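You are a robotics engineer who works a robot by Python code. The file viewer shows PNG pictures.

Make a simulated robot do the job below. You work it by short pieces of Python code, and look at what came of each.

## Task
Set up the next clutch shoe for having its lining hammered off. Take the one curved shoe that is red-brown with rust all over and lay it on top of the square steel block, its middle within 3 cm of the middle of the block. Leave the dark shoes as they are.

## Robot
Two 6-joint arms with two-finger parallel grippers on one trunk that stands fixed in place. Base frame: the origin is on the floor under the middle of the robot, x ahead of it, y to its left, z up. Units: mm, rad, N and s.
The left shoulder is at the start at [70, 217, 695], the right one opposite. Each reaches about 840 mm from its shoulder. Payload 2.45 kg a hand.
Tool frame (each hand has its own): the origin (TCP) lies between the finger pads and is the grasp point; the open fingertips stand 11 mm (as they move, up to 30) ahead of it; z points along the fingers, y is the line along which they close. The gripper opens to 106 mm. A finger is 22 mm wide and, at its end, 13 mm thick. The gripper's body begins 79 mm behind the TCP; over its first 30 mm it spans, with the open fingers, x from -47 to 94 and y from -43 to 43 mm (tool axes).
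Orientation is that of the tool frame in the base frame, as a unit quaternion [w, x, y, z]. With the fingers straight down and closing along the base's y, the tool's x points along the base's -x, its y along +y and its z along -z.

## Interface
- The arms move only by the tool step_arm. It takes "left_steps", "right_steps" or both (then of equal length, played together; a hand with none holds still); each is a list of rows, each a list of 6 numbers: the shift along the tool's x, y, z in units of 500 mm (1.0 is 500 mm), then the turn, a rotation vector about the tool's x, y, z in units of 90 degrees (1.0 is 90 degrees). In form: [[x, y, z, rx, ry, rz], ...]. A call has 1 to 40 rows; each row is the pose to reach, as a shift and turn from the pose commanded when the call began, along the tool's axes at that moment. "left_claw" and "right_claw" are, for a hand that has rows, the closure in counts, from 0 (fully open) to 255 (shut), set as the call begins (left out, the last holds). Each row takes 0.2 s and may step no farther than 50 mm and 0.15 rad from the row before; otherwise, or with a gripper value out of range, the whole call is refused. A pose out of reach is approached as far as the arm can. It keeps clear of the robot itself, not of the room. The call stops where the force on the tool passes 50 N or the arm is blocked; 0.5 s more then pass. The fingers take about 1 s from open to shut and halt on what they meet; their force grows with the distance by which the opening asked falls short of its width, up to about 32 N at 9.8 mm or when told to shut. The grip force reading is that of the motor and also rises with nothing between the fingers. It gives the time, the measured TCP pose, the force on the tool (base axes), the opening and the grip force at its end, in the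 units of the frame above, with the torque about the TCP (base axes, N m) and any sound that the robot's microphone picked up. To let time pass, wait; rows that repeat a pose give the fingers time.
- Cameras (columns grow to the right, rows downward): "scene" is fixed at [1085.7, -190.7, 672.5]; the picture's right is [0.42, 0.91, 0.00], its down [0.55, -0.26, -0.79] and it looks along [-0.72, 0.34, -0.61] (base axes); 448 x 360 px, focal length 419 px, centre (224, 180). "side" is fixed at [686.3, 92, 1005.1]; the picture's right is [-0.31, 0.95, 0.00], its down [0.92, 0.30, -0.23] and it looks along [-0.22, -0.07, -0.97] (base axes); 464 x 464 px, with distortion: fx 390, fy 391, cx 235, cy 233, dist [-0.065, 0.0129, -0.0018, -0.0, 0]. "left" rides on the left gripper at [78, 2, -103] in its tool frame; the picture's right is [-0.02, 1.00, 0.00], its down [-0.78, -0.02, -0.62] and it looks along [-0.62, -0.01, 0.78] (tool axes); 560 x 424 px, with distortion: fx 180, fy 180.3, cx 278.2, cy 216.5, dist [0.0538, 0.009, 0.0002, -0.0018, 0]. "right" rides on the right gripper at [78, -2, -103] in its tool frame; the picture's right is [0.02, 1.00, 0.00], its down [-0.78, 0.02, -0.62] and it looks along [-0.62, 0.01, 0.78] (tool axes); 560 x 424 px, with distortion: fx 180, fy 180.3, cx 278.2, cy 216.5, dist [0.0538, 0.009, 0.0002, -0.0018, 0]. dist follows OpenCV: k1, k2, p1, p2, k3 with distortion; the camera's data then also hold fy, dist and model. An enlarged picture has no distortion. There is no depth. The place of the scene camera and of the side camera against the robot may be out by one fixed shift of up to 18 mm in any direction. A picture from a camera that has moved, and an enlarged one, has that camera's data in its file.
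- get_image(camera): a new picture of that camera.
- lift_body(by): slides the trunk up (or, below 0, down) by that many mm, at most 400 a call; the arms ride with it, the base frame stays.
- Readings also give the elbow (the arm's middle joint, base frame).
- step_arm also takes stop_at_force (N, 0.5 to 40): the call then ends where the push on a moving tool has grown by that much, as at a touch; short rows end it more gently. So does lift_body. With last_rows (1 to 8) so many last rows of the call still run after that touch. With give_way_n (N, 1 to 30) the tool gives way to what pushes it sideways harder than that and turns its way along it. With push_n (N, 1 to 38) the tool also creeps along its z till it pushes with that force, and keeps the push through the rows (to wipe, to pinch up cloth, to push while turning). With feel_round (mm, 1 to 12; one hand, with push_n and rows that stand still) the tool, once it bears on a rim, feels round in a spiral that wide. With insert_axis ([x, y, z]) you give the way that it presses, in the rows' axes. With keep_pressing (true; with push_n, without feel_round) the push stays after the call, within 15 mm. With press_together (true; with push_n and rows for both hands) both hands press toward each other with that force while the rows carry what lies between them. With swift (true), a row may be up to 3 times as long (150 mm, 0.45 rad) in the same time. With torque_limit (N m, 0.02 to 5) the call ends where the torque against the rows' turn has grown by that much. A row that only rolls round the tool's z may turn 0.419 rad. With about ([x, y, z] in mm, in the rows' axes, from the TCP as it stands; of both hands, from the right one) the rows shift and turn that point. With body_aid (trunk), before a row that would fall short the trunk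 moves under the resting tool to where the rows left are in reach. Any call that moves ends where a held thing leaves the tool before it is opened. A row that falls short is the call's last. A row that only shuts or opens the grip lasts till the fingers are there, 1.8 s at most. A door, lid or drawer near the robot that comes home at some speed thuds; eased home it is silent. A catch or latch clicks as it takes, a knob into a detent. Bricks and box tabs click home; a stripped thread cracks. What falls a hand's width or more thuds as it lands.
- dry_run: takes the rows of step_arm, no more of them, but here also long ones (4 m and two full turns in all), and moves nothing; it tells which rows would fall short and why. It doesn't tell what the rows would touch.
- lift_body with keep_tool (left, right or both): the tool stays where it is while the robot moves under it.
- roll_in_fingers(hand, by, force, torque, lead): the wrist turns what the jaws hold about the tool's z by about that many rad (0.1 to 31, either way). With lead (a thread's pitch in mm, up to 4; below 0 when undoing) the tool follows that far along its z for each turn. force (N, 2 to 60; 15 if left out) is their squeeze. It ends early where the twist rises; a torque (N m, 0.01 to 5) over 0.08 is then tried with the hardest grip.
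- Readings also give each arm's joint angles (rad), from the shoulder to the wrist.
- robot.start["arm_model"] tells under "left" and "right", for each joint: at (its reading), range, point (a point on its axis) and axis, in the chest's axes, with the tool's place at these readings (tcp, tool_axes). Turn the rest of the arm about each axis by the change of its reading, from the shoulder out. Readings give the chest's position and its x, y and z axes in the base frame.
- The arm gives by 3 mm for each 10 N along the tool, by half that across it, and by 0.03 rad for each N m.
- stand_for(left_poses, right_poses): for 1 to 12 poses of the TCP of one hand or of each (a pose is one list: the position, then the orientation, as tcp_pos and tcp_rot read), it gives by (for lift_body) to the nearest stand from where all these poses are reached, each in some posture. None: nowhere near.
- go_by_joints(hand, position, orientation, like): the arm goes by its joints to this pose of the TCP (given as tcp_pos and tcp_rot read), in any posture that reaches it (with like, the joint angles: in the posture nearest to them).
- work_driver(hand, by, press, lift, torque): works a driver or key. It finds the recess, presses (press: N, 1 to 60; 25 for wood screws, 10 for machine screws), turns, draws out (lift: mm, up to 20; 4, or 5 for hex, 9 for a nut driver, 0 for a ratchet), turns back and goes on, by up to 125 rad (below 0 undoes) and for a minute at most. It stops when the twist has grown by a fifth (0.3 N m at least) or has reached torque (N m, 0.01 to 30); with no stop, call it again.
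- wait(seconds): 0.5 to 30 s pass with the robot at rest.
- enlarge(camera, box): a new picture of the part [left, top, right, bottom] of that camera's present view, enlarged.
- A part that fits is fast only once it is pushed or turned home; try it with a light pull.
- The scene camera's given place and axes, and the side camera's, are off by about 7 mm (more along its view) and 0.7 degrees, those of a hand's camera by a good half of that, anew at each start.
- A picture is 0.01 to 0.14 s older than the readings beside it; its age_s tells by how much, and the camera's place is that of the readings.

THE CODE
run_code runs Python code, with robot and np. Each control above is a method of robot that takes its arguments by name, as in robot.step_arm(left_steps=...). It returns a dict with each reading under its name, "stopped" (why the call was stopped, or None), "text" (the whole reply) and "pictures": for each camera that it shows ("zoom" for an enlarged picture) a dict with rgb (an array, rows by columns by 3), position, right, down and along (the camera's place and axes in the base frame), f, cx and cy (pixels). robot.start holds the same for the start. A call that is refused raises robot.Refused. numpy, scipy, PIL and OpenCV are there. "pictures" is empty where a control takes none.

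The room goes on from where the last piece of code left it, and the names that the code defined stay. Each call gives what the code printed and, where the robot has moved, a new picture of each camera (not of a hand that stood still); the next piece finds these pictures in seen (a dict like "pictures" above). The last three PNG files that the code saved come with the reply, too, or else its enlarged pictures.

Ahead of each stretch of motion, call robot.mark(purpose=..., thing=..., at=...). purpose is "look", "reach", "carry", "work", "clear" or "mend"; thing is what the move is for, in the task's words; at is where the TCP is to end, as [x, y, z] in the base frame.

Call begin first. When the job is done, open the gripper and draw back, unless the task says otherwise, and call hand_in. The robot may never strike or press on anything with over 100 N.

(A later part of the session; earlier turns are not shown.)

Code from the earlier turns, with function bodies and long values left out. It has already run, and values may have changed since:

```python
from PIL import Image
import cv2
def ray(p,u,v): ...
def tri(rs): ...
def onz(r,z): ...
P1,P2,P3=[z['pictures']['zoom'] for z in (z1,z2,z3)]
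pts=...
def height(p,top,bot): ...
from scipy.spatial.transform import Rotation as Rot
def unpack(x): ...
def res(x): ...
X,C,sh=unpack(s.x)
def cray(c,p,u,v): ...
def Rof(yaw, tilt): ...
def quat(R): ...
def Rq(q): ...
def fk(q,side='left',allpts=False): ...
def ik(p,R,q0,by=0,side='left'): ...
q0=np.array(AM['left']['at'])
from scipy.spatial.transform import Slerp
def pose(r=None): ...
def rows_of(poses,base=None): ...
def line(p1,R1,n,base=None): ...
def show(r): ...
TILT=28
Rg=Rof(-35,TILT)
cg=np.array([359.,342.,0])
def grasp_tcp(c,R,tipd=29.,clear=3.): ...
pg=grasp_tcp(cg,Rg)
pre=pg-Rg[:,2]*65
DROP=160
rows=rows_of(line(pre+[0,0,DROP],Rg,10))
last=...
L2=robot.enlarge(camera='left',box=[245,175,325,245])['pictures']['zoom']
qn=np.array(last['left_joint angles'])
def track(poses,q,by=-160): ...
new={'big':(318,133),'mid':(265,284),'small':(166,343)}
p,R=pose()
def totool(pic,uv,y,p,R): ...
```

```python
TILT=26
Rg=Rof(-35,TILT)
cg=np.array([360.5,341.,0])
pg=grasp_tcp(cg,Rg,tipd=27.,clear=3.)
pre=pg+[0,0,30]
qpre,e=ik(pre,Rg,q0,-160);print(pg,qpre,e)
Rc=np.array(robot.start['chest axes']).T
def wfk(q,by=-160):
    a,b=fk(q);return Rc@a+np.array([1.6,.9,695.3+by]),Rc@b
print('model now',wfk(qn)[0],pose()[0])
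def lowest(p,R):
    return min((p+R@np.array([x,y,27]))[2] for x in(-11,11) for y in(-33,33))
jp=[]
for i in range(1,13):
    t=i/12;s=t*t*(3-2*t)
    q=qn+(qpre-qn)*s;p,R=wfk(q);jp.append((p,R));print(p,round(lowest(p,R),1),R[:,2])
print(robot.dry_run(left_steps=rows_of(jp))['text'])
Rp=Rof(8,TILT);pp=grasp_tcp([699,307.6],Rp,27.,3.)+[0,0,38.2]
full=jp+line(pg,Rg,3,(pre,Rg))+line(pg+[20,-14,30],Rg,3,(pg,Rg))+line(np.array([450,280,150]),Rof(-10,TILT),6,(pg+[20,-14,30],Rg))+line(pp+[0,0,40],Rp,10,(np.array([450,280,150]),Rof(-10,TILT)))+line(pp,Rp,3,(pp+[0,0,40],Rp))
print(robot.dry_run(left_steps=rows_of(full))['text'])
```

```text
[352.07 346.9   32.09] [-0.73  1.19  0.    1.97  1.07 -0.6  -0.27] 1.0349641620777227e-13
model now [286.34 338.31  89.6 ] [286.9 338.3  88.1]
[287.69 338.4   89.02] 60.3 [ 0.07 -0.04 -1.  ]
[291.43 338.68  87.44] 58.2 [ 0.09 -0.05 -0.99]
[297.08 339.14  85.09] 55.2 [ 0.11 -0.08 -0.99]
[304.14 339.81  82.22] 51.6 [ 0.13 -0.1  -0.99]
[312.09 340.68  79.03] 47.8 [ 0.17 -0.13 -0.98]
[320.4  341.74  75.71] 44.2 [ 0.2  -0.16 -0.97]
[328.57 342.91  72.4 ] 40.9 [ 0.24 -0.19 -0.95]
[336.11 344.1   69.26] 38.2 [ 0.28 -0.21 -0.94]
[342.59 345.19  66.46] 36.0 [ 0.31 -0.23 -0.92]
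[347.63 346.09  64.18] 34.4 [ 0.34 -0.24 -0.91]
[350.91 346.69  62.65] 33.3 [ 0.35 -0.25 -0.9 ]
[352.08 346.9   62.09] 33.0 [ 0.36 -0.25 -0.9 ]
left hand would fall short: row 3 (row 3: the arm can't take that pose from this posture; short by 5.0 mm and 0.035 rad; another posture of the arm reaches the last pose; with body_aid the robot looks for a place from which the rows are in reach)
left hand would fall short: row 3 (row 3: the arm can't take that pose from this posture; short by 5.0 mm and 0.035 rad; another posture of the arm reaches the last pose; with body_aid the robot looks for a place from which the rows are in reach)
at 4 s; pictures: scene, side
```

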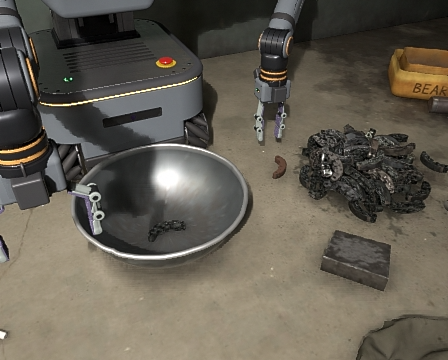

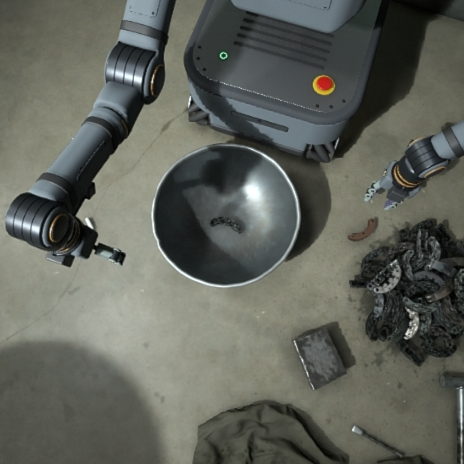

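```python
rest=full[12:]
for n in (8,10,12):
  for by_,bz in ((0,0),(-4,0),(-8,0),(-14,0),(0,-5),(-8,-5)):
    jp=[]
    for i in range(1,n+1):
        t=i/n;s=t*t*(3-2*t)
        p,R=wfk(qn+(qpre-qn)*s)
        p=p+(pose()[0]-wfk(qn)[0])*(1-s)+np.array([0,by_,bz])*np.sin(np.pi*t)
        jp.append((p,R))
    try: print(n,by_,bz,robot.dry_run(left_steps=rows_of(jp+rest))['text'][:200])
    except robot.Refused as ex: print(n,by_,bz,'refused',ex)
```

```text
8 0 0 every row is in reach
8 -4 0 every row is in reach
8 -8 0 every row is in reach
8 -14 0 every row is in reach
8 0 -5 every row is in reach
8 -8 -5 every row is in reach
10 0 0 every row is in reach
10 -4 0 every row is in reach
10 -8 0 every row is in reach
10 -14 0 every row is in reach
10 0 -5 every row is in reach
10 -8 -5 every row is in reach
12 0 0 every row is in reach
12 -4 0 every row is in reach
12 -8 0 every row is in reach
12 -14 0 every row is in reach
12 0 -5 every row is in reach
12 -8 -5 every row is in reach
at 4 s; pictures: scene, side
```

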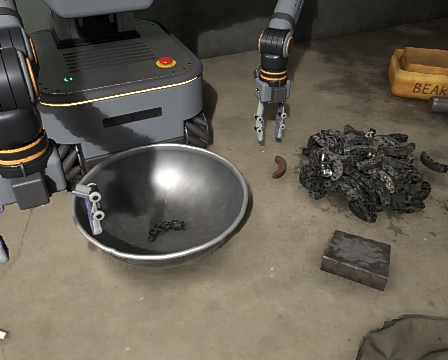

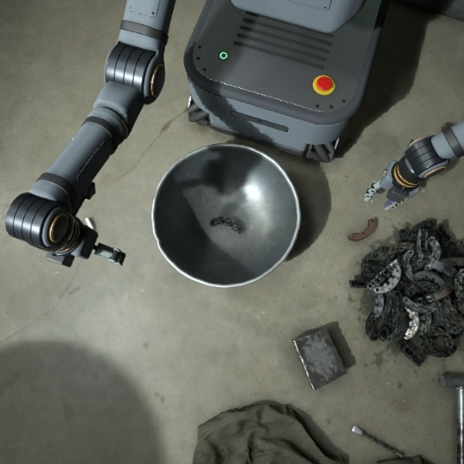

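```python
n=10;jp=[]
for i in range(1,n+1):
    t=i/n;s=t*t*(3-2*t)
    p,R=wfk(qn+(qpre-qn)*s)
    p=p+(pose()[0]-wfk(qn)[0])*(1-s)+np.array([0,-3,0])*np.sin(np.pi*t)
    jp.append((p,R))
d=robot.dry_run(left_steps=rows_of(jp+rest))['text'];print(d)
if d.startswith('every row'):
    robot.mark(purpose='reach',thing='red-brown rusty clutch shoe',at=[float(v) for v in pg])
    last=robot.step_arm(left_steps=rows_of(jp));show(last)
    L3=robot.enlarge(camera='left',box=[220,150,340,250])['pictures']['zoom']
    robot.enlarge(camera='scene',box=[235,115,325,195])
```

```text
every row is in reach
{'stopped': None, 't': 6.8, 'left_tcp_pos': [350.2, 349.1, 62.0], 'left_tcp_rot': [0.212, 0.293, 0.93, -0.066], 'left_wrist_force': [0.3, 0.3, -0.2], 'left_ft_torque': [0.01, -0.01, -0.02], 'left_finger_gap': 40.3, 'left_finger_force': 0.1, 'left_joint angles': [-0.754, 1.246, 0.0, 1.984, 1.065, -0.564, -0.222], 'left_elbow': [28.5, 497.6, 446.6], "left joints allow a turn about the tool's z of": [2.793, -3.142], 'trunk travel left (down, up)': [-8.0, 932.0], 'chest position': [1.7, 1.4, 534.9]}
at 7 s; pictures: scene, left, side, 078_zoom.png, 079_zoom.png
```

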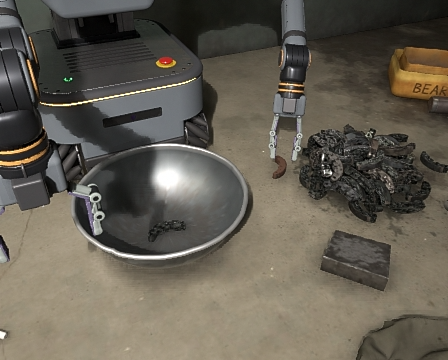

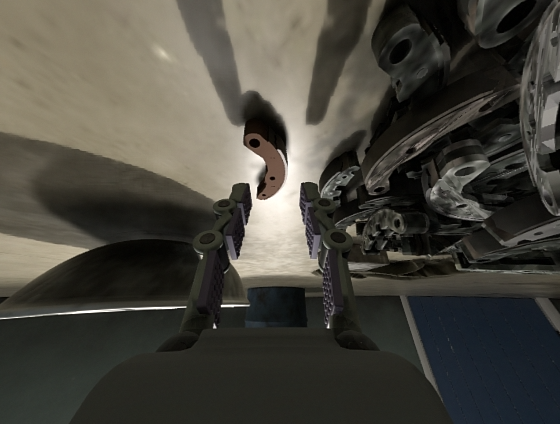

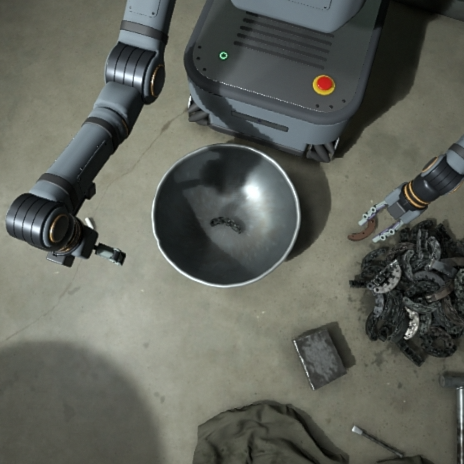

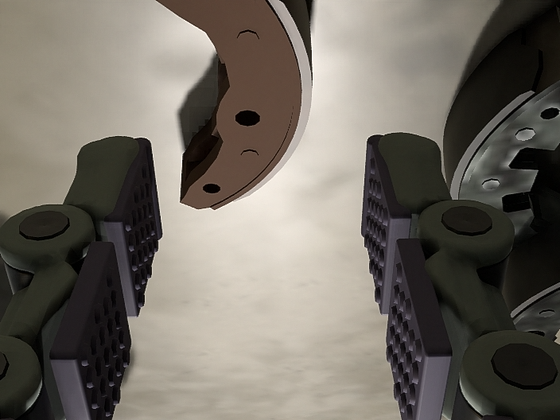

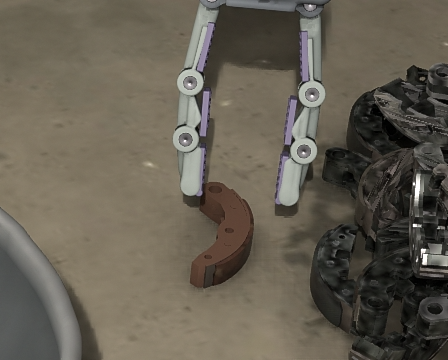

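```python
L4=robot.enlarge(camera='left',box=[220,110,340,210])['pictures']['zoom']
for k,uv in {'mid':(247,118),'small':(211,188)}.items():
    print(k,tri([ray(L3,*uv),ray(P3,*pts[k][2]),ray(L2,*new[k])]),onz(ray(L3,*uv),17))
a=np.array([np.cos(np.radians(-35)),np.sin(np.radians(-35)),0]);nn=np.array([-a[1],a[0],0])
for uv in [(312,60),(310,100),(295,150),(215,40),(228,85),(215,118),(222,150),(183,203),(445,150),(460,85)]:
    w=onz(ray(L3,*uv),16);print(uv,w,'a %.1f n %.1f'%((w-cg)@a,(w-cg)@nn))
print(pose()[1],Rg)
```

```text
mid (array([365.35, 332.69,  17.92]), [2.4, 1.7, 0.7]) [363.44 331.66  17.  ]
small (array([381.8 , 308.47,  18.19]), [2.3, 1.8, 0.6]) [380.35 307.11  17.  ]
(312, 60) [357.59 352.59  16.  ] a -9.0 n 7.8
(310, 100) [367.68 345.44  16.  ] a 3.3 n 7.8
(295, 150) [380.81 332.53  16.  ] a 21.5 n 4.7
(215, 40) [341.73 340.66  16.  ] a -15.2 n -11.0
(228, 85) [353.39 334.43  16.  ] a -2.1 n -9.5
(215, 118) [360.21 325.21  16.  ] a 8.8 n -13.1
(222, 150) [370.46 318.79  16.  ] a 20.9 n -12.5
(183, 203) [382.67 295.51  16.  ] a 44.3 n -24.5
(445, 150) [402.2  360.93  16.  ] a 22.7 n 40.2
(460, 85) [382.48 373.27  16.  ] a -0.5 n 39.0
[[-0.74  0.57  0.36]
 [ 0.52  0.82 -0.25]
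 [-0.43  0.   -0.9 ]] [[-0.74  0.57  0.36]
 [ 0.52  0.82 -0.25]
 [-0.44  0.   -0.9 ]]
at 7 s; pictures: 081_zoom.png
```

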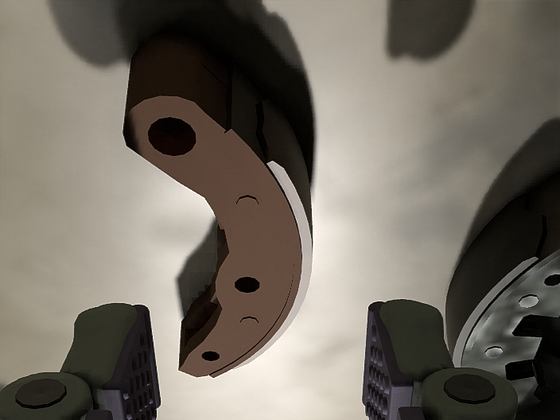

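```python
cg=cg-1.0*nn+0.5*a
pg=grasp_tcp(cg,Rg,tipd=27.,clear=3.)
rows=rows_of(line(pg,Rg,6))
d=robot.dry_run(left_steps=rows)['text'];print(pg,d)
if d.startswith('every row'):
    robot.mark(purpose='reach',thing='red-brown rusty clutch shoe',at=[float(v) for v in pg])
    last=robot.step_arm(left_steps=rows,stop_at_force=6);show(last)
    if last['stopped'] is None and np.linalg.norm(pose()[0]-pg)<3.5:
        last=robot.step_arm(left_steps=[[0,0,0,0,0,0]],left_claw=255);show(last)
    robot.enlarge(camera='left',box=[220,140,340,240])
    robot.enlarge(camera='scene',box=[235,115,325,195])
```

```text
[351.91 345.79  32.09] every row is in reach
{'stopped': None, 't': 8.7, 'left_tcp_pos': [352.2, 344.5, 32.9], 'left_tcp_rot': [0.216, 0.293, 0.929, -0.068], 'left_wrist_force': [0.4, 0.1, 0.1], 'left_ft_torque': [-0.06, 0.03, 0.01], 'left_finger_gap': 40.3, 'left_finger_force': 0.1, 'left_joint angles': [-0.625, 0.955, 0.0, 1.894, 1.019, -0.724, -0.45], 'left_elbow': [-5.9, 458.8, 374.4], "left joints allow a turn about the tool's z of": [2.443, -3.316], 'trunk travel left (down, up)': [-8.0, 932.0], 'chest position': [1.7, 1.4, 534.9]}
{'stopped': None, 't': 9.4, 'left_tcp_pos': [352.6, 344.5, 32.9], 'left_tcp_rot': [0.216, 0.293, 0.929, -0.068], 'left_wrist_force': [0.0, 0.0, 0.2], 'left_mean force': [0.04, -0.01, 0.43], 'left_ft_torque': [0.03, -0.01, -0.04], 'left_finger_gap': 22.2, 'left_finger_force': 31.6, 'left_joint angles': [-0.623, 0.953, 0.0, 1.892, 1.021, -0.728, -0.454], 'left_elbow': [-5.9, 458.8, 374.4], "left joints allow a turn about the tool's z of": [2.443, -3.316], 'trunk travel left (down, up)': [-8.0, 932.0], 'chest position': [1.7, 1.4, 534.9]}
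at 9 s; pictures: scene, left, side, 085_zoom.png, 086_zoom.png
```

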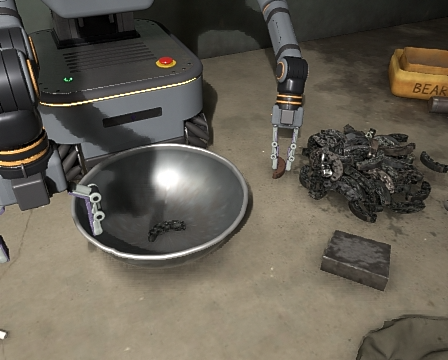

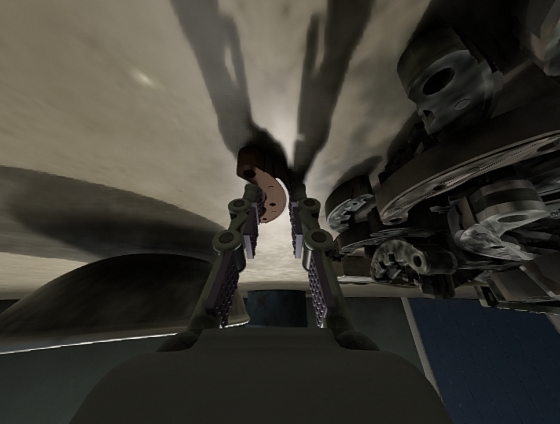

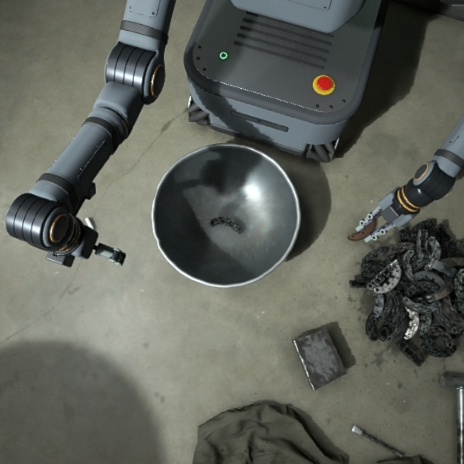

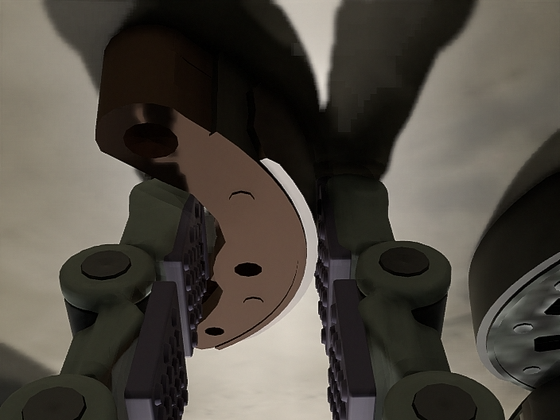

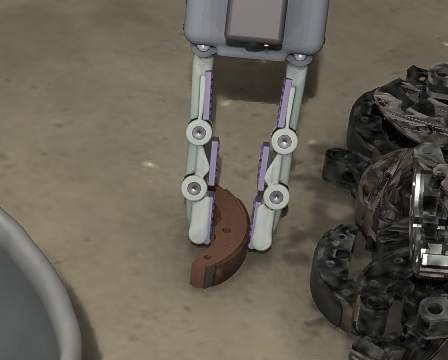

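```python
from scipy.interpolate import CubicSpline, PchipInterpolator
pG,RG=pose()
shoe_mid=np.array([cg[0],cg[1],0])-4*nn       # middle of the shoe's footprint, on the floor
mid_tool=RG.T@(shoe_mid-pG)
YP=10
Rp=Rot.from_euler('z',YP+35,degrees=True).as_matrix()@RG
blk=np.array([700.,306.5,38.5])
pp=blk-Rp@mid_tool;print(pp)
W=np.array([pG,pG+[4,-6,28],[415,297,128],[550,290,150],pp+[-35,-3,55],pp+[0,0,25]])
yaws=np.array([0,1,16,34,44,45.])
u=np.r_[0,np.cumsum(np.linalg.norm(np.diff(W,axis=0),axis=1))]
sp=PchipInterpolator(u,W);sy=PchipInterpolator(u,yaws)
n=18;ps=[]
for i in range(1,n+1):
    t=i/n;s=t*t*(3-2*t)*u[-1]
    ps.append((sp(s),Rot.from_euler('z',float(sy(s)),degrees=True).as_matrix()@RG))
track(ps,np.array(last['left_joint angles']))
d=robot.dry_run(left_steps=rows_of(ps+[(pp,Rp)]))['text'];print(d)
if d.startswith('every row'):
    robot.mark(purpose='carry',thing='red-brown rusty clutch shoe onto the square steel block',at=[float(v) for v in pp])
    last=robot.step_arm(left_steps=rows_of(ps));show(last)
    L5=robot.enlarge(camera='left',box=[170,80,390,260])['pictures']['zoom']
    C5=robot.enlarge(camera='scene',box=[300,190,410,300])['pictures']['zoom']
    S5=robot.enlarge(camera='side',box=[280,315,365,400])['pictures']['zoom']
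```

```text
[690.58 308.23  71.4 ]
[353. 344.  37.] [-0.63  0.96  0.    1.9   1.02 -0.73 -0.44] 0.0
[354. 342.  48.] [-0.65  1.03  0.    1.94  1.02 -0.7  -0.37] 0.0
[357. 338.  63.] [-0.68  1.11  0.    1.99  1.01 -0.67 -0.26] 0.0
[365. 329.  81.] [-0.68  1.18  0.    2.05  0.96 -0.68 -0.1 ] 0.0
[380. 315. 102.] [-0.61  1.13  0.    2.11  0.88 -0.8   0.04] 0.0
[401. 301. 121.] [-0.47  0.95  0.    2.14  0.78 -1.01  0.09] 0.0
[426. 296. 132.] [-0.34  0.77  0.    2.13  0.68 -1.19  0.09] 0.0
[457. 293. 140.] [-0.2   0.6   0.    2.07  0.57 -1.33  0.07] 0.0
[493. 291. 146.] [-0.05  0.45  0.    1.97  0.45 -1.43  0.05] 0.0
[530. 290. 149.] [ 0.09  0.34  0.    1.86  0.34 -1.47  0.04] 0.0
[564. 291. 149.] [ 0.2   0.27  0.    1.73  0.25 -1.47  0.05] 0.0
[597. 295. 145.] [ 0.31  0.22  0.    1.58  0.19 -1.43  0.07] 0.0
[626. 301. 137.] [ 0.4   0.19  0.    1.42  0.14 -1.37  0.09] 0.0
[650. 305. 129.] [ 0.49  0.17  0.    1.27  0.11 -1.31  0.1 ] 0.0
[668. 306. 119.] [ 0.56  0.16  0.    1.13  0.09 -1.24  0.1 ] 0.0
[680. 308. 108.] [ 0.61  0.15  0.    1.01  0.08 -1.18  0.1 ] 0.0
[688. 308.  99.] [ 0.65  0.14  0.    0.92  0.07 -1.13  0.1 ] 0.0
[691. 308.  96.] [ 0.67  0.14  0.    0.89  0.07 -1.11  0.09] 0.0
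every row is in reach
{'stopped': 'stopped in row 9 (left hand): the held thing left the tool; the commanded pose is now the measured one', 't': 11.6, 'left_tcp_pos': [433.3, 295.2, 134.2], 'left_tcp_rot': [0.225, 0.135, 0.964, -0.034], 'left_wrist_force': [-1.0, -0.9, -0.3], 'left_ft_torque': [0.04, -0.01, 0.05], 'left_finger_gap': 0.0, 'left_finger_force': 21.8, 'left_joint angles': [-0.312, 0.763, 0.0, 2.122, 0.679, -1.211, 0.099], 'left_elbow': [33.6, 421.2, 321.0], "left joints allow a turn about the tool's z of": [2.967, -2.793], 'trunk travel left (down, up)': [-8.0, 932.0], 'chest position': [1.6, 1.3, 534.9]}
at 12 s; pictures: scene, left, side, 090_zoom.png, 091_zoom.png, 092_zoom.png
```

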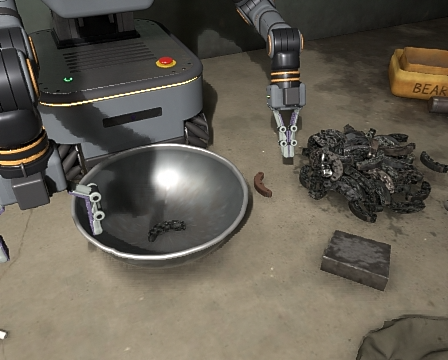

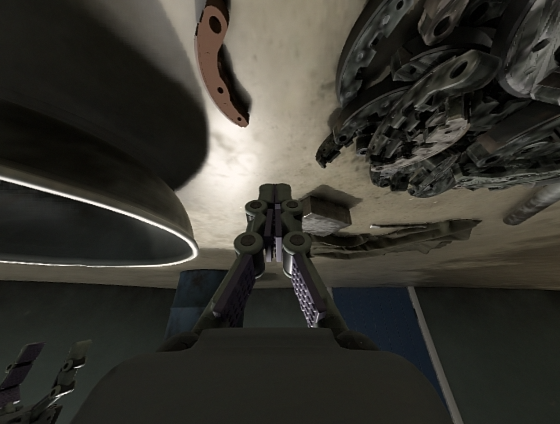

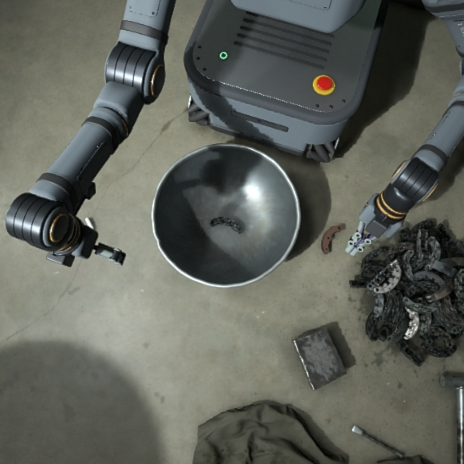

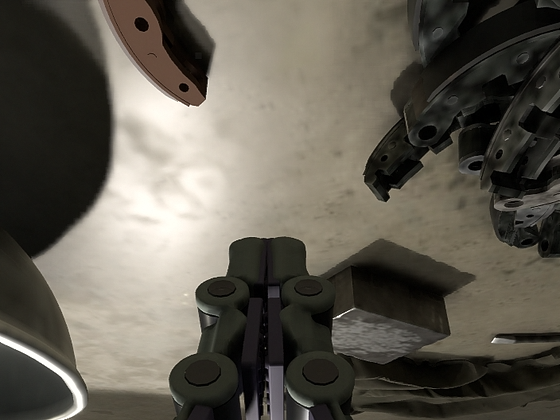

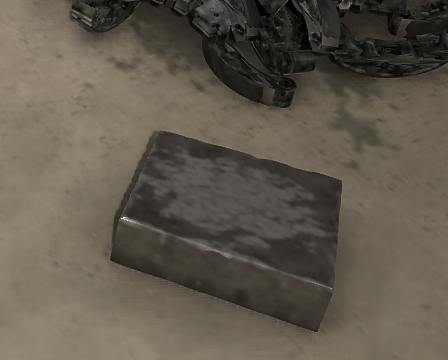

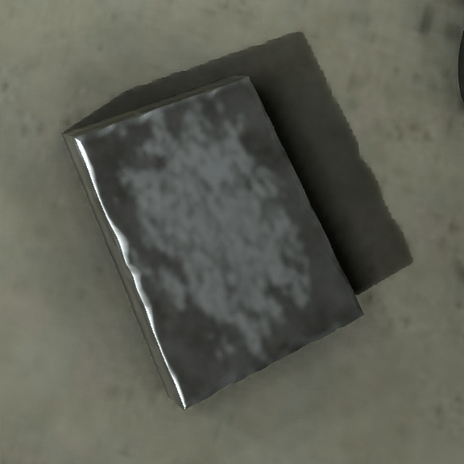

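```python
print(last['text'])
N1=robot.enlarge(camera='side',box=[312,210,382,270])['pictures']['zoom']
N2=robot.enlarge(camera='scene',box=[240,135,310,205])['pictures']['zoom']
N3=robot.enlarge(camera='left',box=[150,0,310,140])['pictures']['zoom']
```

```text
t: 11.6
left_tcp_pos: [433.3, 295.2, 134.2]
left_tcp_rot: [0.225, 0.135, 0.964, -0.034]
left_wrist_force: [-1.0, -0.9, -0.3]
left_ft_torque: [0.04, -0.01, 0.05]
left_finger_gap: 0.0
left_finger_force: 21.8
left_joint angles: [-0.312, 0.763, 0.0, 2.122, 0.679, -1.211, 0.099]
left_elbow: [33.6, 421.2, 321.0]
right_tcp_pos: [638.9, -215.9, 254.5]
right_tcp_rot: [-0.001, 0.0, 1.0, -0.001]
right_wrist_force: [-1.1, 0.3, 0.6]
right_ft_torque: [-0.01, -0.03, 0.0]
right_finger_gap: 106.3
right_finger_force: 0.1
right_joint angles: [0.941, 0.0, 0.0, 1.0, 0.0, -1.941, 0.0]
right_elbow: [328.5, -217.0, 383.0]
left joints allow a turn about the tool's z of: [2.967, -2.793]
trunk travel left (down, up): [-8.0, 932.0]
chest position: [1.6, 1.3, 534.9]
chest axes: [[1.0, -0.0003, -0.0025], [0.0003, 1.0, -0.0007], [0.0025, 0.0007, 1.0]]
heard: thud
stopped in row 9 (left hand): the held thing left the tool; the commanded pose is now the measured one
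at 12 s; pictures: 094_zoom.png, 095_zoom.png, 096_zoom.png
```

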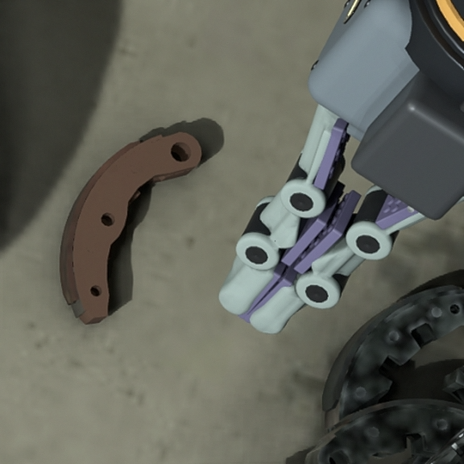

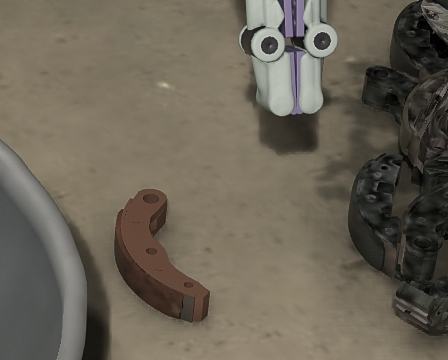

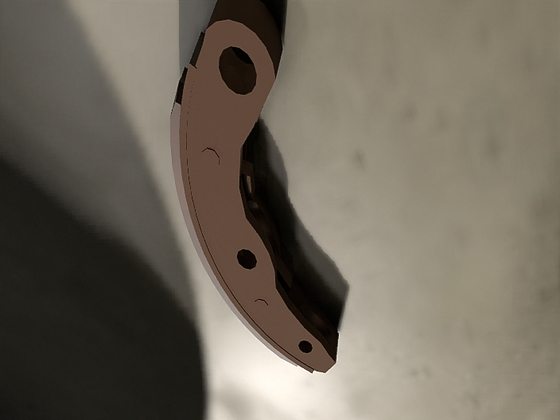

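```python
pts2={'big2':[(180,152),(151,198),(238,70)],'mid2':[(108,219),(151,251),(247,259)],'small2':[(96,290),(188,285),(305,346)]}
for k,v in pts2.items():
    rs=[cray(c,p,*uv) for c,p,uv in zip(('side','scene','left'),(N1,N2,N3),v)]
    print(k,tri(rs),[onz(r,17.2) for r in rs],onz(ray(N3,*v[2]),17.2))
p,R=pose()
o,d=ray(L5,268,238);o=R.T@(o-p);d=R.T@d
for x in (10,11):print('tip back corner',o+d*(x-o[0])/d[0])
Xt,e=tri([cray('side',N1,246,319),cray('scene',N2,297,113)]);print('tip front',R.T@(Xt-p),e)
for c,pic,uv in (('side',N1,(246,319)),('scene',N2,(297,113))):
    o,d=cray(c,pic,*uv);o=R.T@(o-p);d=R.T@d;print(c,o+d*(-10-o[0])/d[0])
import os;print(sorted(os.listdir('.'))[-30:])
T1=robot.enlarge(camera='scene',box=[248,165,280,203])['pictures']['zoom']
T2=robot.enlarge(camera='left',box=[235,170,315,270])['pictures']['zoom']
T3=robot.enlarge(camera='left',box=[185,20,275,140])['pictures']['zoom']
```

```text
big2 (array([368.36, 272.41,  15.93]), [1.1, 0.7, 0.7]) [array([369.94, 271.88,  17.2 ]), array([368.84, 272.17,  17.2 ]), array([367.27, 272.85,  17.2 ])] [369.88 269.88  17.2 ]
mid2 (array([403.98, 252.09,  15.31]), [0.9, 0.6, 0.9]) [array([405.42, 251.79,  17.2 ]), array([405.51, 251.48,  17.2 ]), array([402.29, 252.55,  17.2 ])] [405.55 249.1   17.2 ]
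small2 (array([433.24, 255.08,  15.04]), [0.8, 0.9, 1.3]) [array([434.6 , 254.79,  17.2 ]), array([435.21, 254.64,  17.2 ]), array([430.86, 255.24,  17.2 ])] [434.72 251.75  17.2 ]
tip back corner [10.   -2.67 23.83]
tip back corner [11.   -2.61 21.95]
tip front [-10.95   2.05  24.94] [0.3, 0.3]
side [-10.     2.52  26.05]
scene [-10.     2.05  25.06]
['.link', '.mark', '.new', '.shown', 'now.json', 'pics', 'printed.txt']
at 12 s; pictures: 097_zoom.png, 098_zoom.png, 099_zoom.png
```

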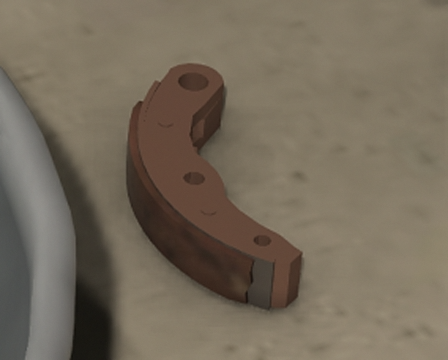

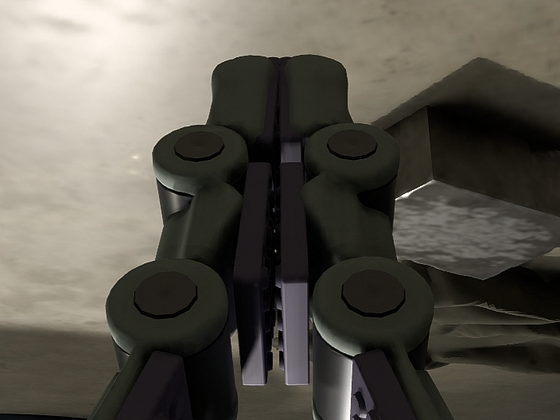

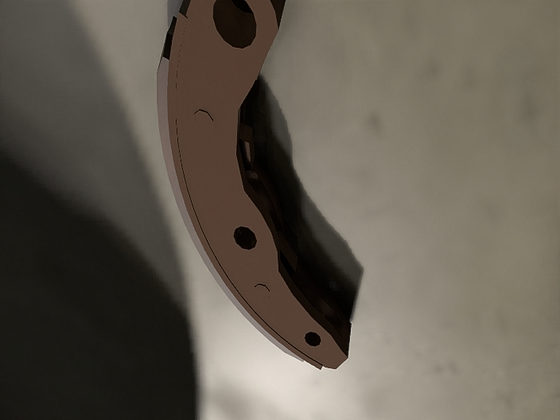

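```python
def proj(p,Pw):
    d=Pw-np.array(p['position'])
    z=d@np.array(p['along']);return p['cx']+p['f']*(d@np.array(p['right']))/z,p['cy']+p.get('fy',p['f'])*(d@np.array(p['down']))/z
def rect(pic,c,yaw,z,half=(55,35),k=9):
    av=np.array([np.cos(np.radians(yaw)),np.sin(np.radians(yaw)),0]);nv=np.array([-av[1],av[0],0])
    A,N=np.meshgrid(np.arange(-half[0]*k,half[0]*k)/k,-np.arange(-half[1]*k,half[1]*k)/k)
    Pw=np.array([c[0],c[1],z])+A[...,None]*av+N[...,None]*nv
    u,v=proj(pic,Pw)
    im=cv2.remap(np.ascontiguousarray(pic['rgb']),u.astype('f4'),v.astype('f4'),cv2.INTER_CUBIC)
    im=np.clip((im/255.)**.6*255,0,255).astype('u1').copy()
    for x in range(-50,51,10):
        X_=int((x+half[0])*k);cv2.line(im,(X_,0),(X_,im.shape[0]),(0,255,255),1);cv2.putText(im,str(x),(X_+2,12),0,.45,(255,255,0))
    for y in range(-30,31,10):
        Y_=int((half[1]-y)*k);cv2.line(im,(0,Y_),(im.shape[1],Y_),(0,255,255),1);cv2.putText(im,str(y),(2,Y_-2),0,.45,(255,255,0))
    return im
mid_l=onz(ray(N3,247,259),15.7);print(mid_l,onz(ray(N3,238,70),15.7),onz(ray(N3,305,346),15.7))
Image.fromarray(rect(N3,mid_l,-15,15.7)).save('m1.png')
m0=onz(ray(L2,265,284),15.7)
Image.fromarray(rect(L2,m0,-35,15.7)).save('m2.png')
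Image.fromarray(rect(T1,onz(ray(T1,194,178),15.7),-15,15.7)).save('m3.png')
```

```text
[406.27 248.42  15.7 ] [370.28 269.38  15.7 ] [435.68 251.09  15.7 ]
at 12 s; pictures: m1.png, m2.png, m3.png
```

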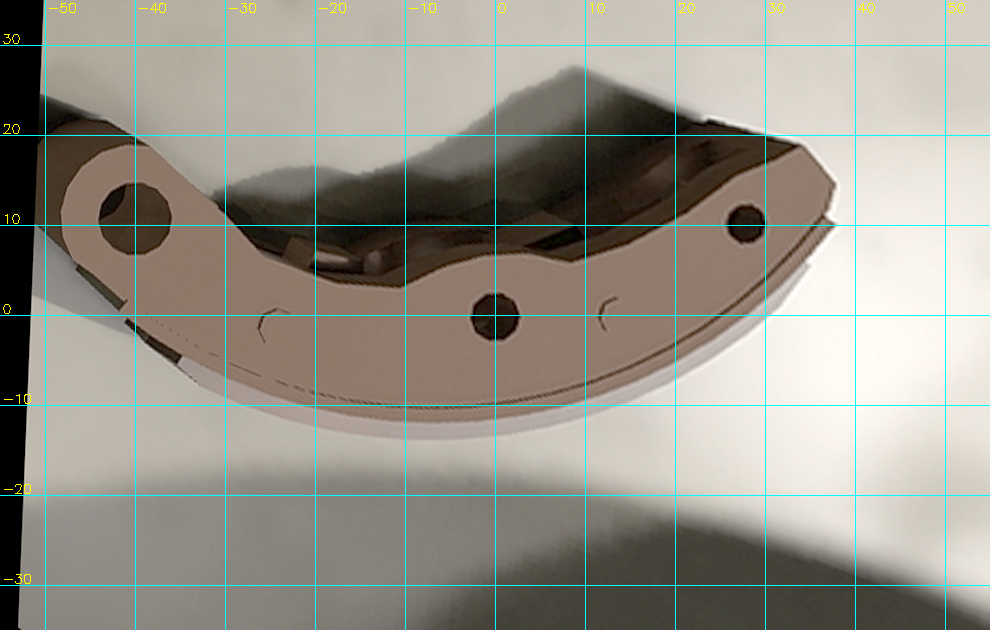

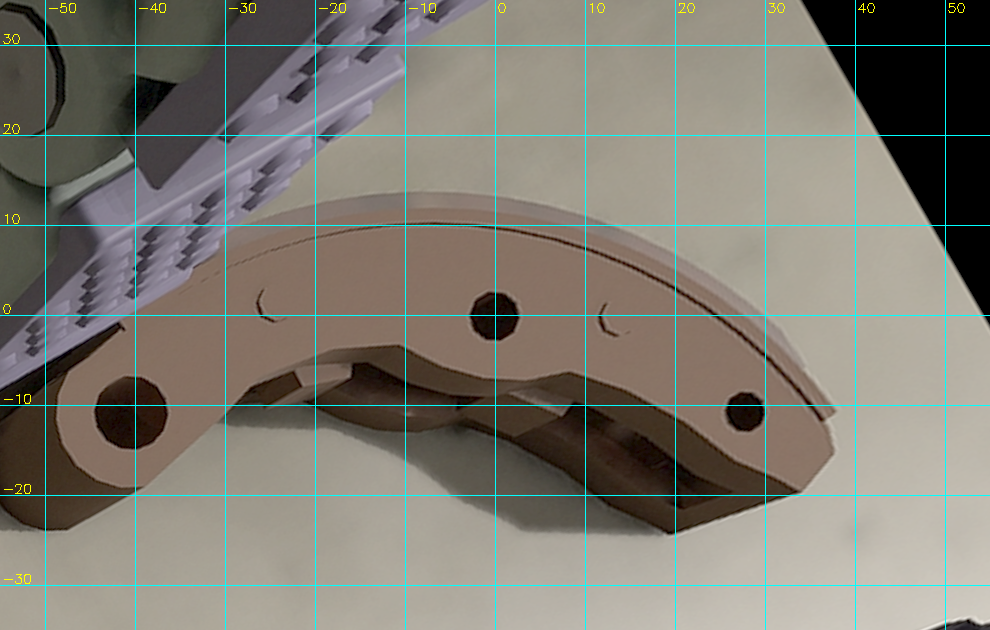

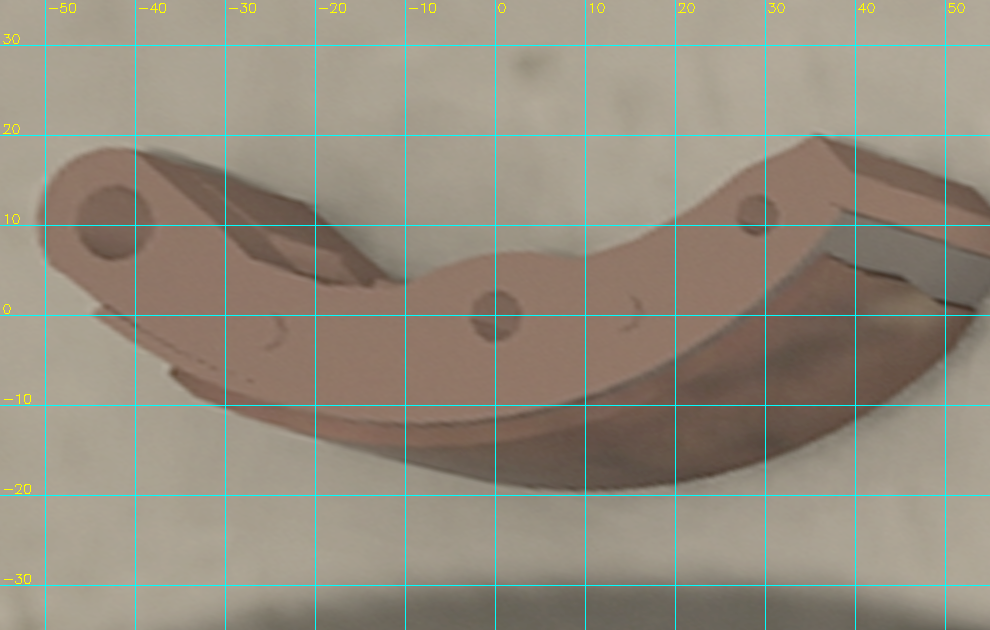

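```python
TILT=23;YG=-5
Rg=Rof(YG,TILT)
a=np.array([np.cos(np.radians(YG)),np.sin(np.radians(YG)),0]);nn=np.array([-a[1],a[0],0])
hole=np.array([405.3,251.3,0])
def tcp_from_corner(hole,clear):
    corner=hole-3.1*nn-5.5*a+[0,0,clear]     # lower (rear) corner of the pads
    return corner-Rg@np.array([10.5,0,24.])
pg=tcp_from_corner(hole,0.8);pre=pg+[0,0,27];print(pg)
p0,R0=pose()
ps=line(pre,Rg,9)
# keep height while moving sideways, sink last
ps=[(p+np.array([0,0,14])*np.sin(np.pi*(i+1)/9),R) for i,(p,R) in enumerate(ps)]
YP=8;Rp=Rof(YP,TILT)
mid_tool=Rg.T@(hole-5*a+3.5*nn-pg)
pp=np.array([694.,306.,38.3])-Rp@mid_tool;print(pp,ik(pp,Rp,[.6,.14,0,.9,.09,-1,.05],-160))
d=robot.dry_run(left_steps=rows_of(ps+[(pg,Rg),(pg+[10,5,90],Rg),(pp+[0,0,40],Rp),(pp+[0,0,-3],Rp)]))['text'];print(d)
if d.startswith('every row'):
    robot.mark(purpose='mend',thing='red-brown rusty clutch shoe, to grip it anew after it slipped',at=[float(v) for v in pg])
    last=robot.step_arm(left_steps=rows_of(ps),left_claw=158);show(last)
    L6=robot.enlarge(camera='left',box=[215,115,345,215])['pictures']['zoom']
    C6=robot.enlarge(camera='scene',box=[230,140,300,205])['pictures']['zoom']
```

```text
[399.84 248.67  26.99]
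[694.71 299.43  65.29] (array([ 0.78,  0.12,  0.  ,  0.61,  0.07, -1.  ,  0.04]), np.float64(6.086002437767383e-13))
every row is in reach
{'stopped': None, 't': 14.1, 'left_tcp_pos': [397.6, 249.2, 54.9], 'left_tcp_rot': [0.2, 0.044, 0.979, -0.008], 'left_wrist_force': [-1.0, 0.4, 0.9], 'left_ft_torque': [0.03, 0.02, 0.03], 'left_finger_gap': 40.0, 'left_finger_force': 0.1, 'left_joint angles': [-0.38, 0.232, 0.0, 2.053, 0.208, -1.255, 0.017], 'left_elbow': [-9.2, 285.0, 257.2], "left joints allow a turn about the tool's z of": [2.967, -2.967], 'trunk travel left (down, up)': [-8.0, 932.0], 'chest position': [1.7, 1.0, 534.9]}
at 14 s; pictures: scene, left, side, 102_zoom.png, 103_zoom.png
```

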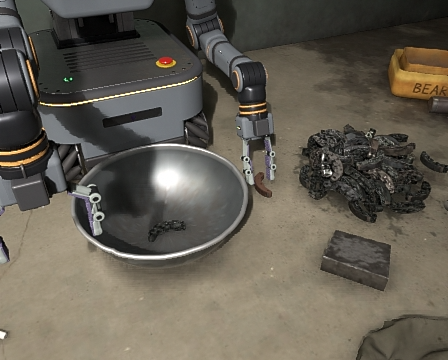

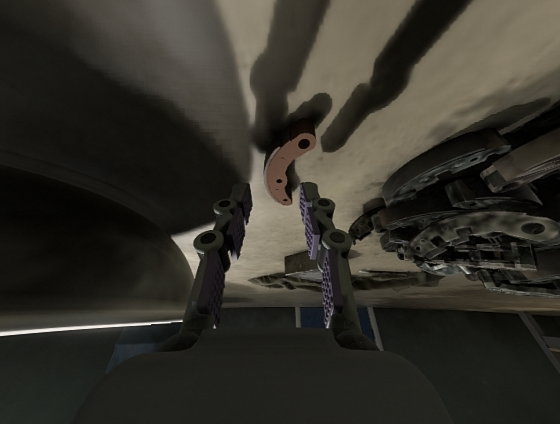

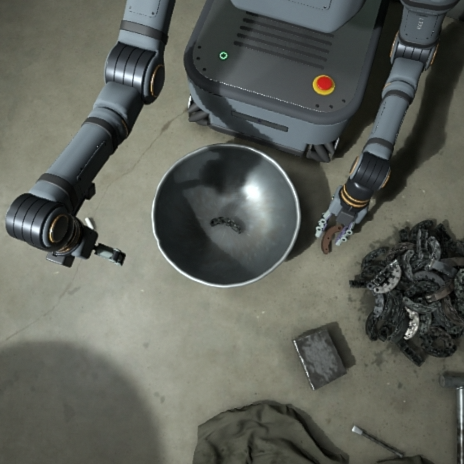

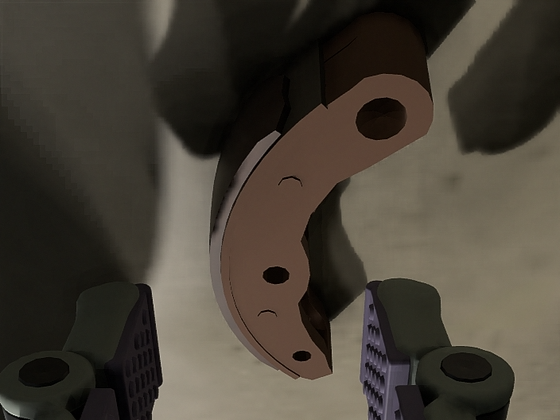

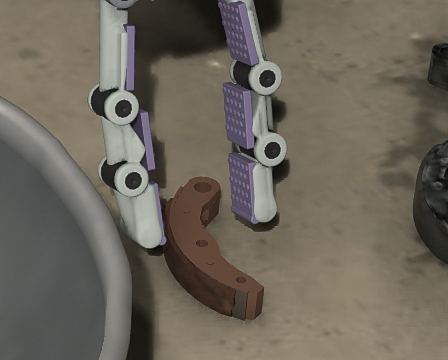

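```python
for k,uv in {'big2':(381,118),'mid2':(275,275),'small2':(301,356)}.items():
    print(k,tri([ray(L6,*uv),ray(N3,*pts2[k][2])]),onz(ray(L6,*uv),15.7),onz(ray(L6,*uv),16.5),onz(cray('left',L6,*uv),15.7))
p,R=pose()
# pad corners in the tool frame, from the pair's spacing
for (l,r) in [((149,287),(366,286)),((162,379),(361,379))]:
    depth=40.0*L6['f']/(r[0]-l[0]);u=(l[0]+r[0])/2;v=(l[1]+r[1])/2
    w=np.array(L6['position'])+depth*(np.array(L6['along'])+np.array(L6['right'])*(u-L6['cx'])/L6['f']+np.array(L6['down'])*(v-L6['cy'])/L6['f'])
    print(R.T@(w-p),w)
# same check through the scene camera: pad tip corners against the hole
for uv in [(162,248),(254,224)]:
    o,d=cray('scene',C6,*uv);o=R.T@(o-p);d=R.T@d;print(o+d*(-10-o[0])/d[0])
print(onz(cray('scene',C6,202,243),15.7))
```

```text
big2 (array([369.96, 269.71,  19.29]), [1.0, 1.0]) [373.87 269.32  15.7 ] [373.19 269.25  16.5 ] [369.81 270.96  15.7 ]
mid2 (array([404.88, 249.37,  19.71]), [0.9, 0.9]) [410.55 248.17  15.7 ] [409.58 248.27  16.5 ] [405.23 250.48  15.7 ]
small2 (array([433.34, 252.24,  20.2 ]), [0.8, 0.8]) [440.99 251.17  15.7 ] [439.8  251.24  16.5 ] [434.56 253.43  15.7 ]
[ 9.46 -3.06 25.05] [398.44 246.1   28.15]
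[-11.27  -2.96  25.01] [417.43 244.49  36.31]
[-10.   -22.44  30.08]
[-10.    21.71  28.94]
[404.38 252.85  15.7 ]
at 14 s; pictures: none, as the robot has not moved
```

```python
xy=[399.0,249.7]
zs=[50,45,40,36,33.5]+list(np.arange(32.2,23.5,-1.2))
p0,R0=pose()
ps=[(np.r_[p0[:2]+(np.array(xy)-p0[:2])*min(1,(i+1)/2),z],Rg) for i,z in enumerate(zs)]
robot.mark(purpose='mend',thing='red-brown rusty clutch shoe, to grip it anew after it slipped',at=[399.0,249.7,28.0])
last=robot.step_arm(left_steps=rows_of(ps),stop_at_force=3);show(last)
L7=robot.enlarge(camera='left',box=[215,130,345,230])['pictures']['zoom']
C7=robot.enlarge(camera='scene',box=[230,145,300,210])['pictures']['zoom']
```

```text
{'stopped': "stopped in row 9 (left hand): the force on the tool changed by as much as was asked; the commanded pose now lies on the row's line, as far along as the tool got", 't': 16.5, 'left_tcp_pos': [400.0, 249.0, 31.4], 'left_tcp_rot': [0.2, 0.044, 0.979, -0.008], 'left_wrist_force': [0.6, -0.3, 1.0], 'left_ft_torque': [0.0, 0.05, 0.0], 'left_finger_gap': 40.0, 'left_finger_force': 0.1, 'left_joint angles': [-0.372, 0.208, 0.0, 1.976, 0.195, -1.194, -0.01], 'left_elbow': [-7.5, 278.2, 253.5], "left joints allow a turn about the tool's z of": [2.967, -2.967], 'trunk travel left (down, up)': [-8.0, 932.0], 'chest position': [1.7, 1.0, 534.8]}
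at 16 s; pictures: scene, left, side, 106_zoom.png, 107_zoom.png
```

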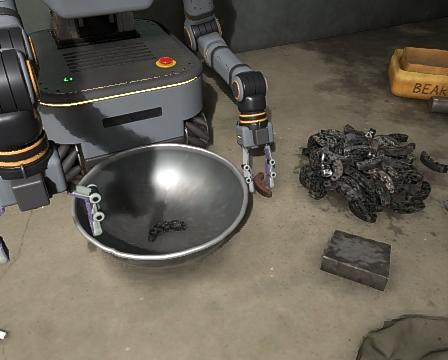

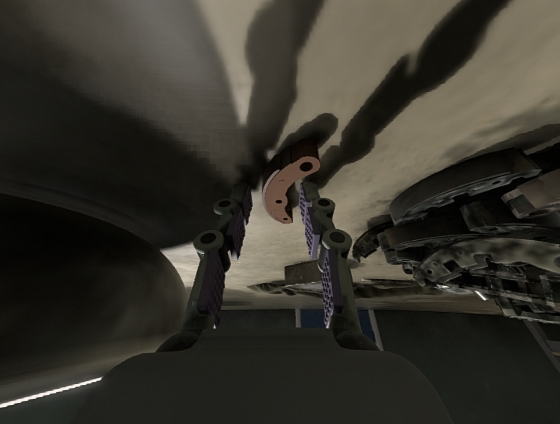

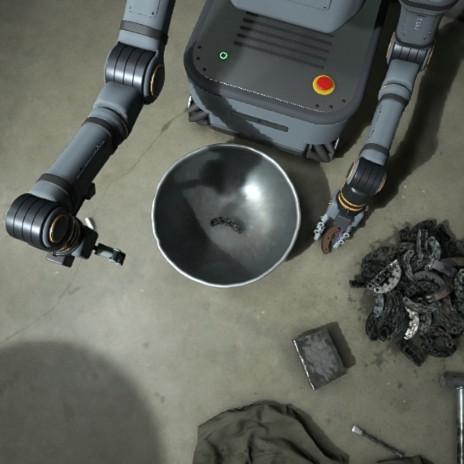

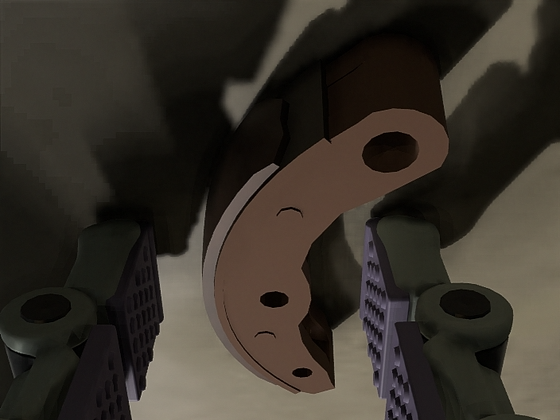

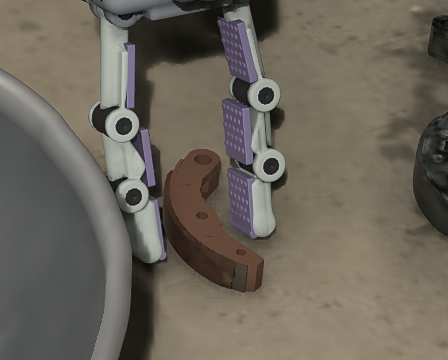

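```python
p0,R0=pose()
up=rows_of([(p0+[0,0,0.9],R0)]*4)
last=robot.step_arm(left_steps=up,left_claw=218);show(last)
L8=robot.enlarge(camera='left',box=[215,130,345,230])['pictures']['zoom']
C8=robot.enlarge(camera='scene',box=[235,155,290,205])['pictures']['zoom']
S8=robot.enlarge(camera='side',box=[303,205,363,265])['pictures']['zoom']
```

```text
{'stopped': None, 't': 17.8, 'left_tcp_pos': [399.5, 249.3, 31.9], 'left_tcp_rot': [0.198, 0.044, 0.979, -0.01], 'left_wrist_force': [0.1, 0.6, -0.2], 'left_mean force': [0.05, 0.21, -0.07], 'left_ft_torque': [-0.02, 0.0, 0.0], 'left_finger_gap': 22.6, 'left_finger_force': 19.5, 'left_joint angles': [-0.372, 0.211, 0.0, 1.977, 0.201, -1.196, -0.009], 'left_elbow': [-9.2, 278.0, 251.4], "left joints allow a turn about the tool's z of": [2.967, -2.967], 'trunk travel left (down, up)': [-8.0, 932.0], 'chest position': [1.7, 1.0, 534.9]}
at 18 s; pictures: scene, left, side, 110_zoom.png, 111_zoom.png, 112_zoom.png
```

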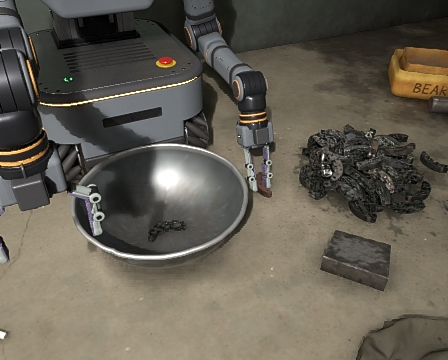

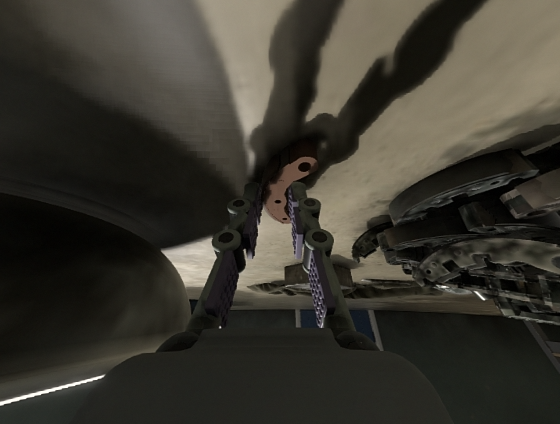

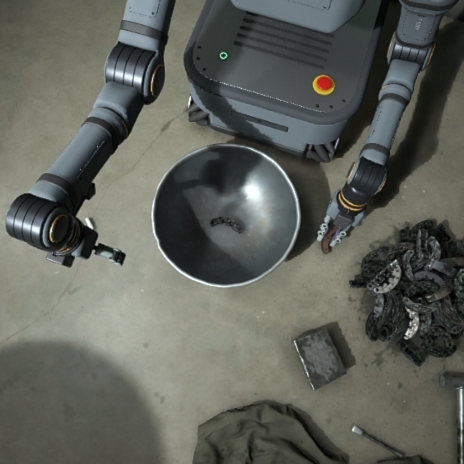

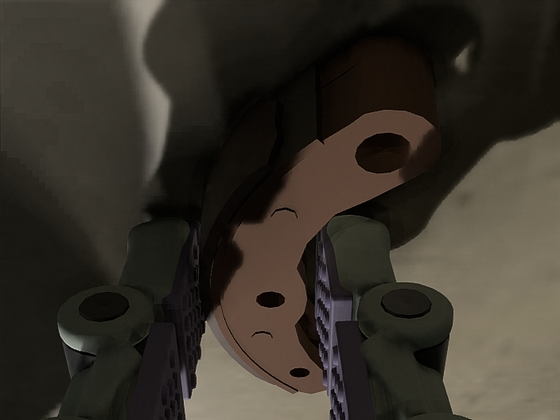

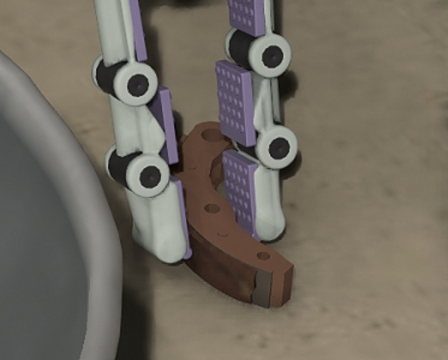

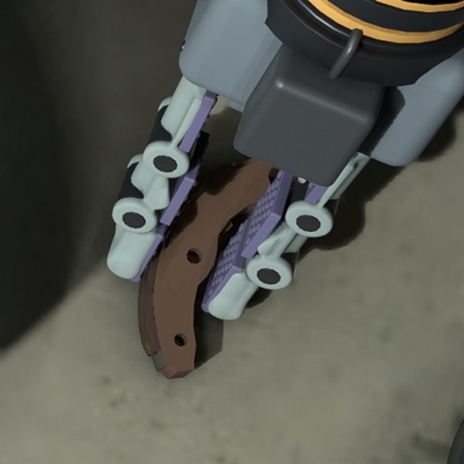

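```python
pG,RG=pose()
mid_tool=RG.T@(np.array([405.0,251.5,0])-5*a+3.5*nn-pG)
robot.mark(purpose='carry',thing='red-brown rusty clutch shoe onto the square steel block',at=[695.,300.,70.])
last=robot.step_arm(left_steps=rows_of(line(pG+[2,2,20],RG,5)));show(last)
L9=robot.enlarge(camera='left',box=[215,130,345,230])['pictures']['zoom']
C9=robot.enlarge(camera='scene',box=[235,150,290,200])['pictures']['zoom']
def holes(pic):
    g=pic['rgb'].astype(float).sum(2);out=[]
    for (u,v,w,h) in [(271,299,30,18),(299,372,18,12)]:
        sub=g[v-h:v+h,u-w:u+w];m=sub<0.45*np.median(sub)
        n_,lab,st,ce=cv2.connectedComponentsWithStats(m.astype('u1'))
        j=1+np.argmin(np.linalg.norm(ce[1:]-[w,h],axis=1));out.append(ce[j]+[u-w,v-h])
    return np.array(out)
print(holes(L8),holes(L9))
```

```text
{'stopped': None, 't': 19.2, 'left_tcp_pos': [400.6, 250.8, 50.8], 'left_tcp_rot': [0.198, 0.044, 0.979, -0.009], 'left_wrist_force': [-0.6, 0.8, -1.1], 'left_ft_torque': [-0.02, 0.0, -0.01], 'left_finger_gap': 22.6, 'left_finger_force': 19.2, 'left_joint angles': [-0.37, 0.243, 0.0, 2.037, 0.22, -1.251, 0.019], 'left_elbow': [-4.8, 288.4, 253.1], "left joints allow a turn about the tool's z of": [2.967, -2.967], 'trunk travel left (down, up)': [-8.0, 932.0], 'chest position': [1.8, 1.1, 534.9]}
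[[270.04 299.23]
 [299.11 372.13]] [[270.08 299.22]
 [299.11 372.09]]
at 19 s; pictures: scene, left, side, 115_zoom.png, 116_zoom.png
```

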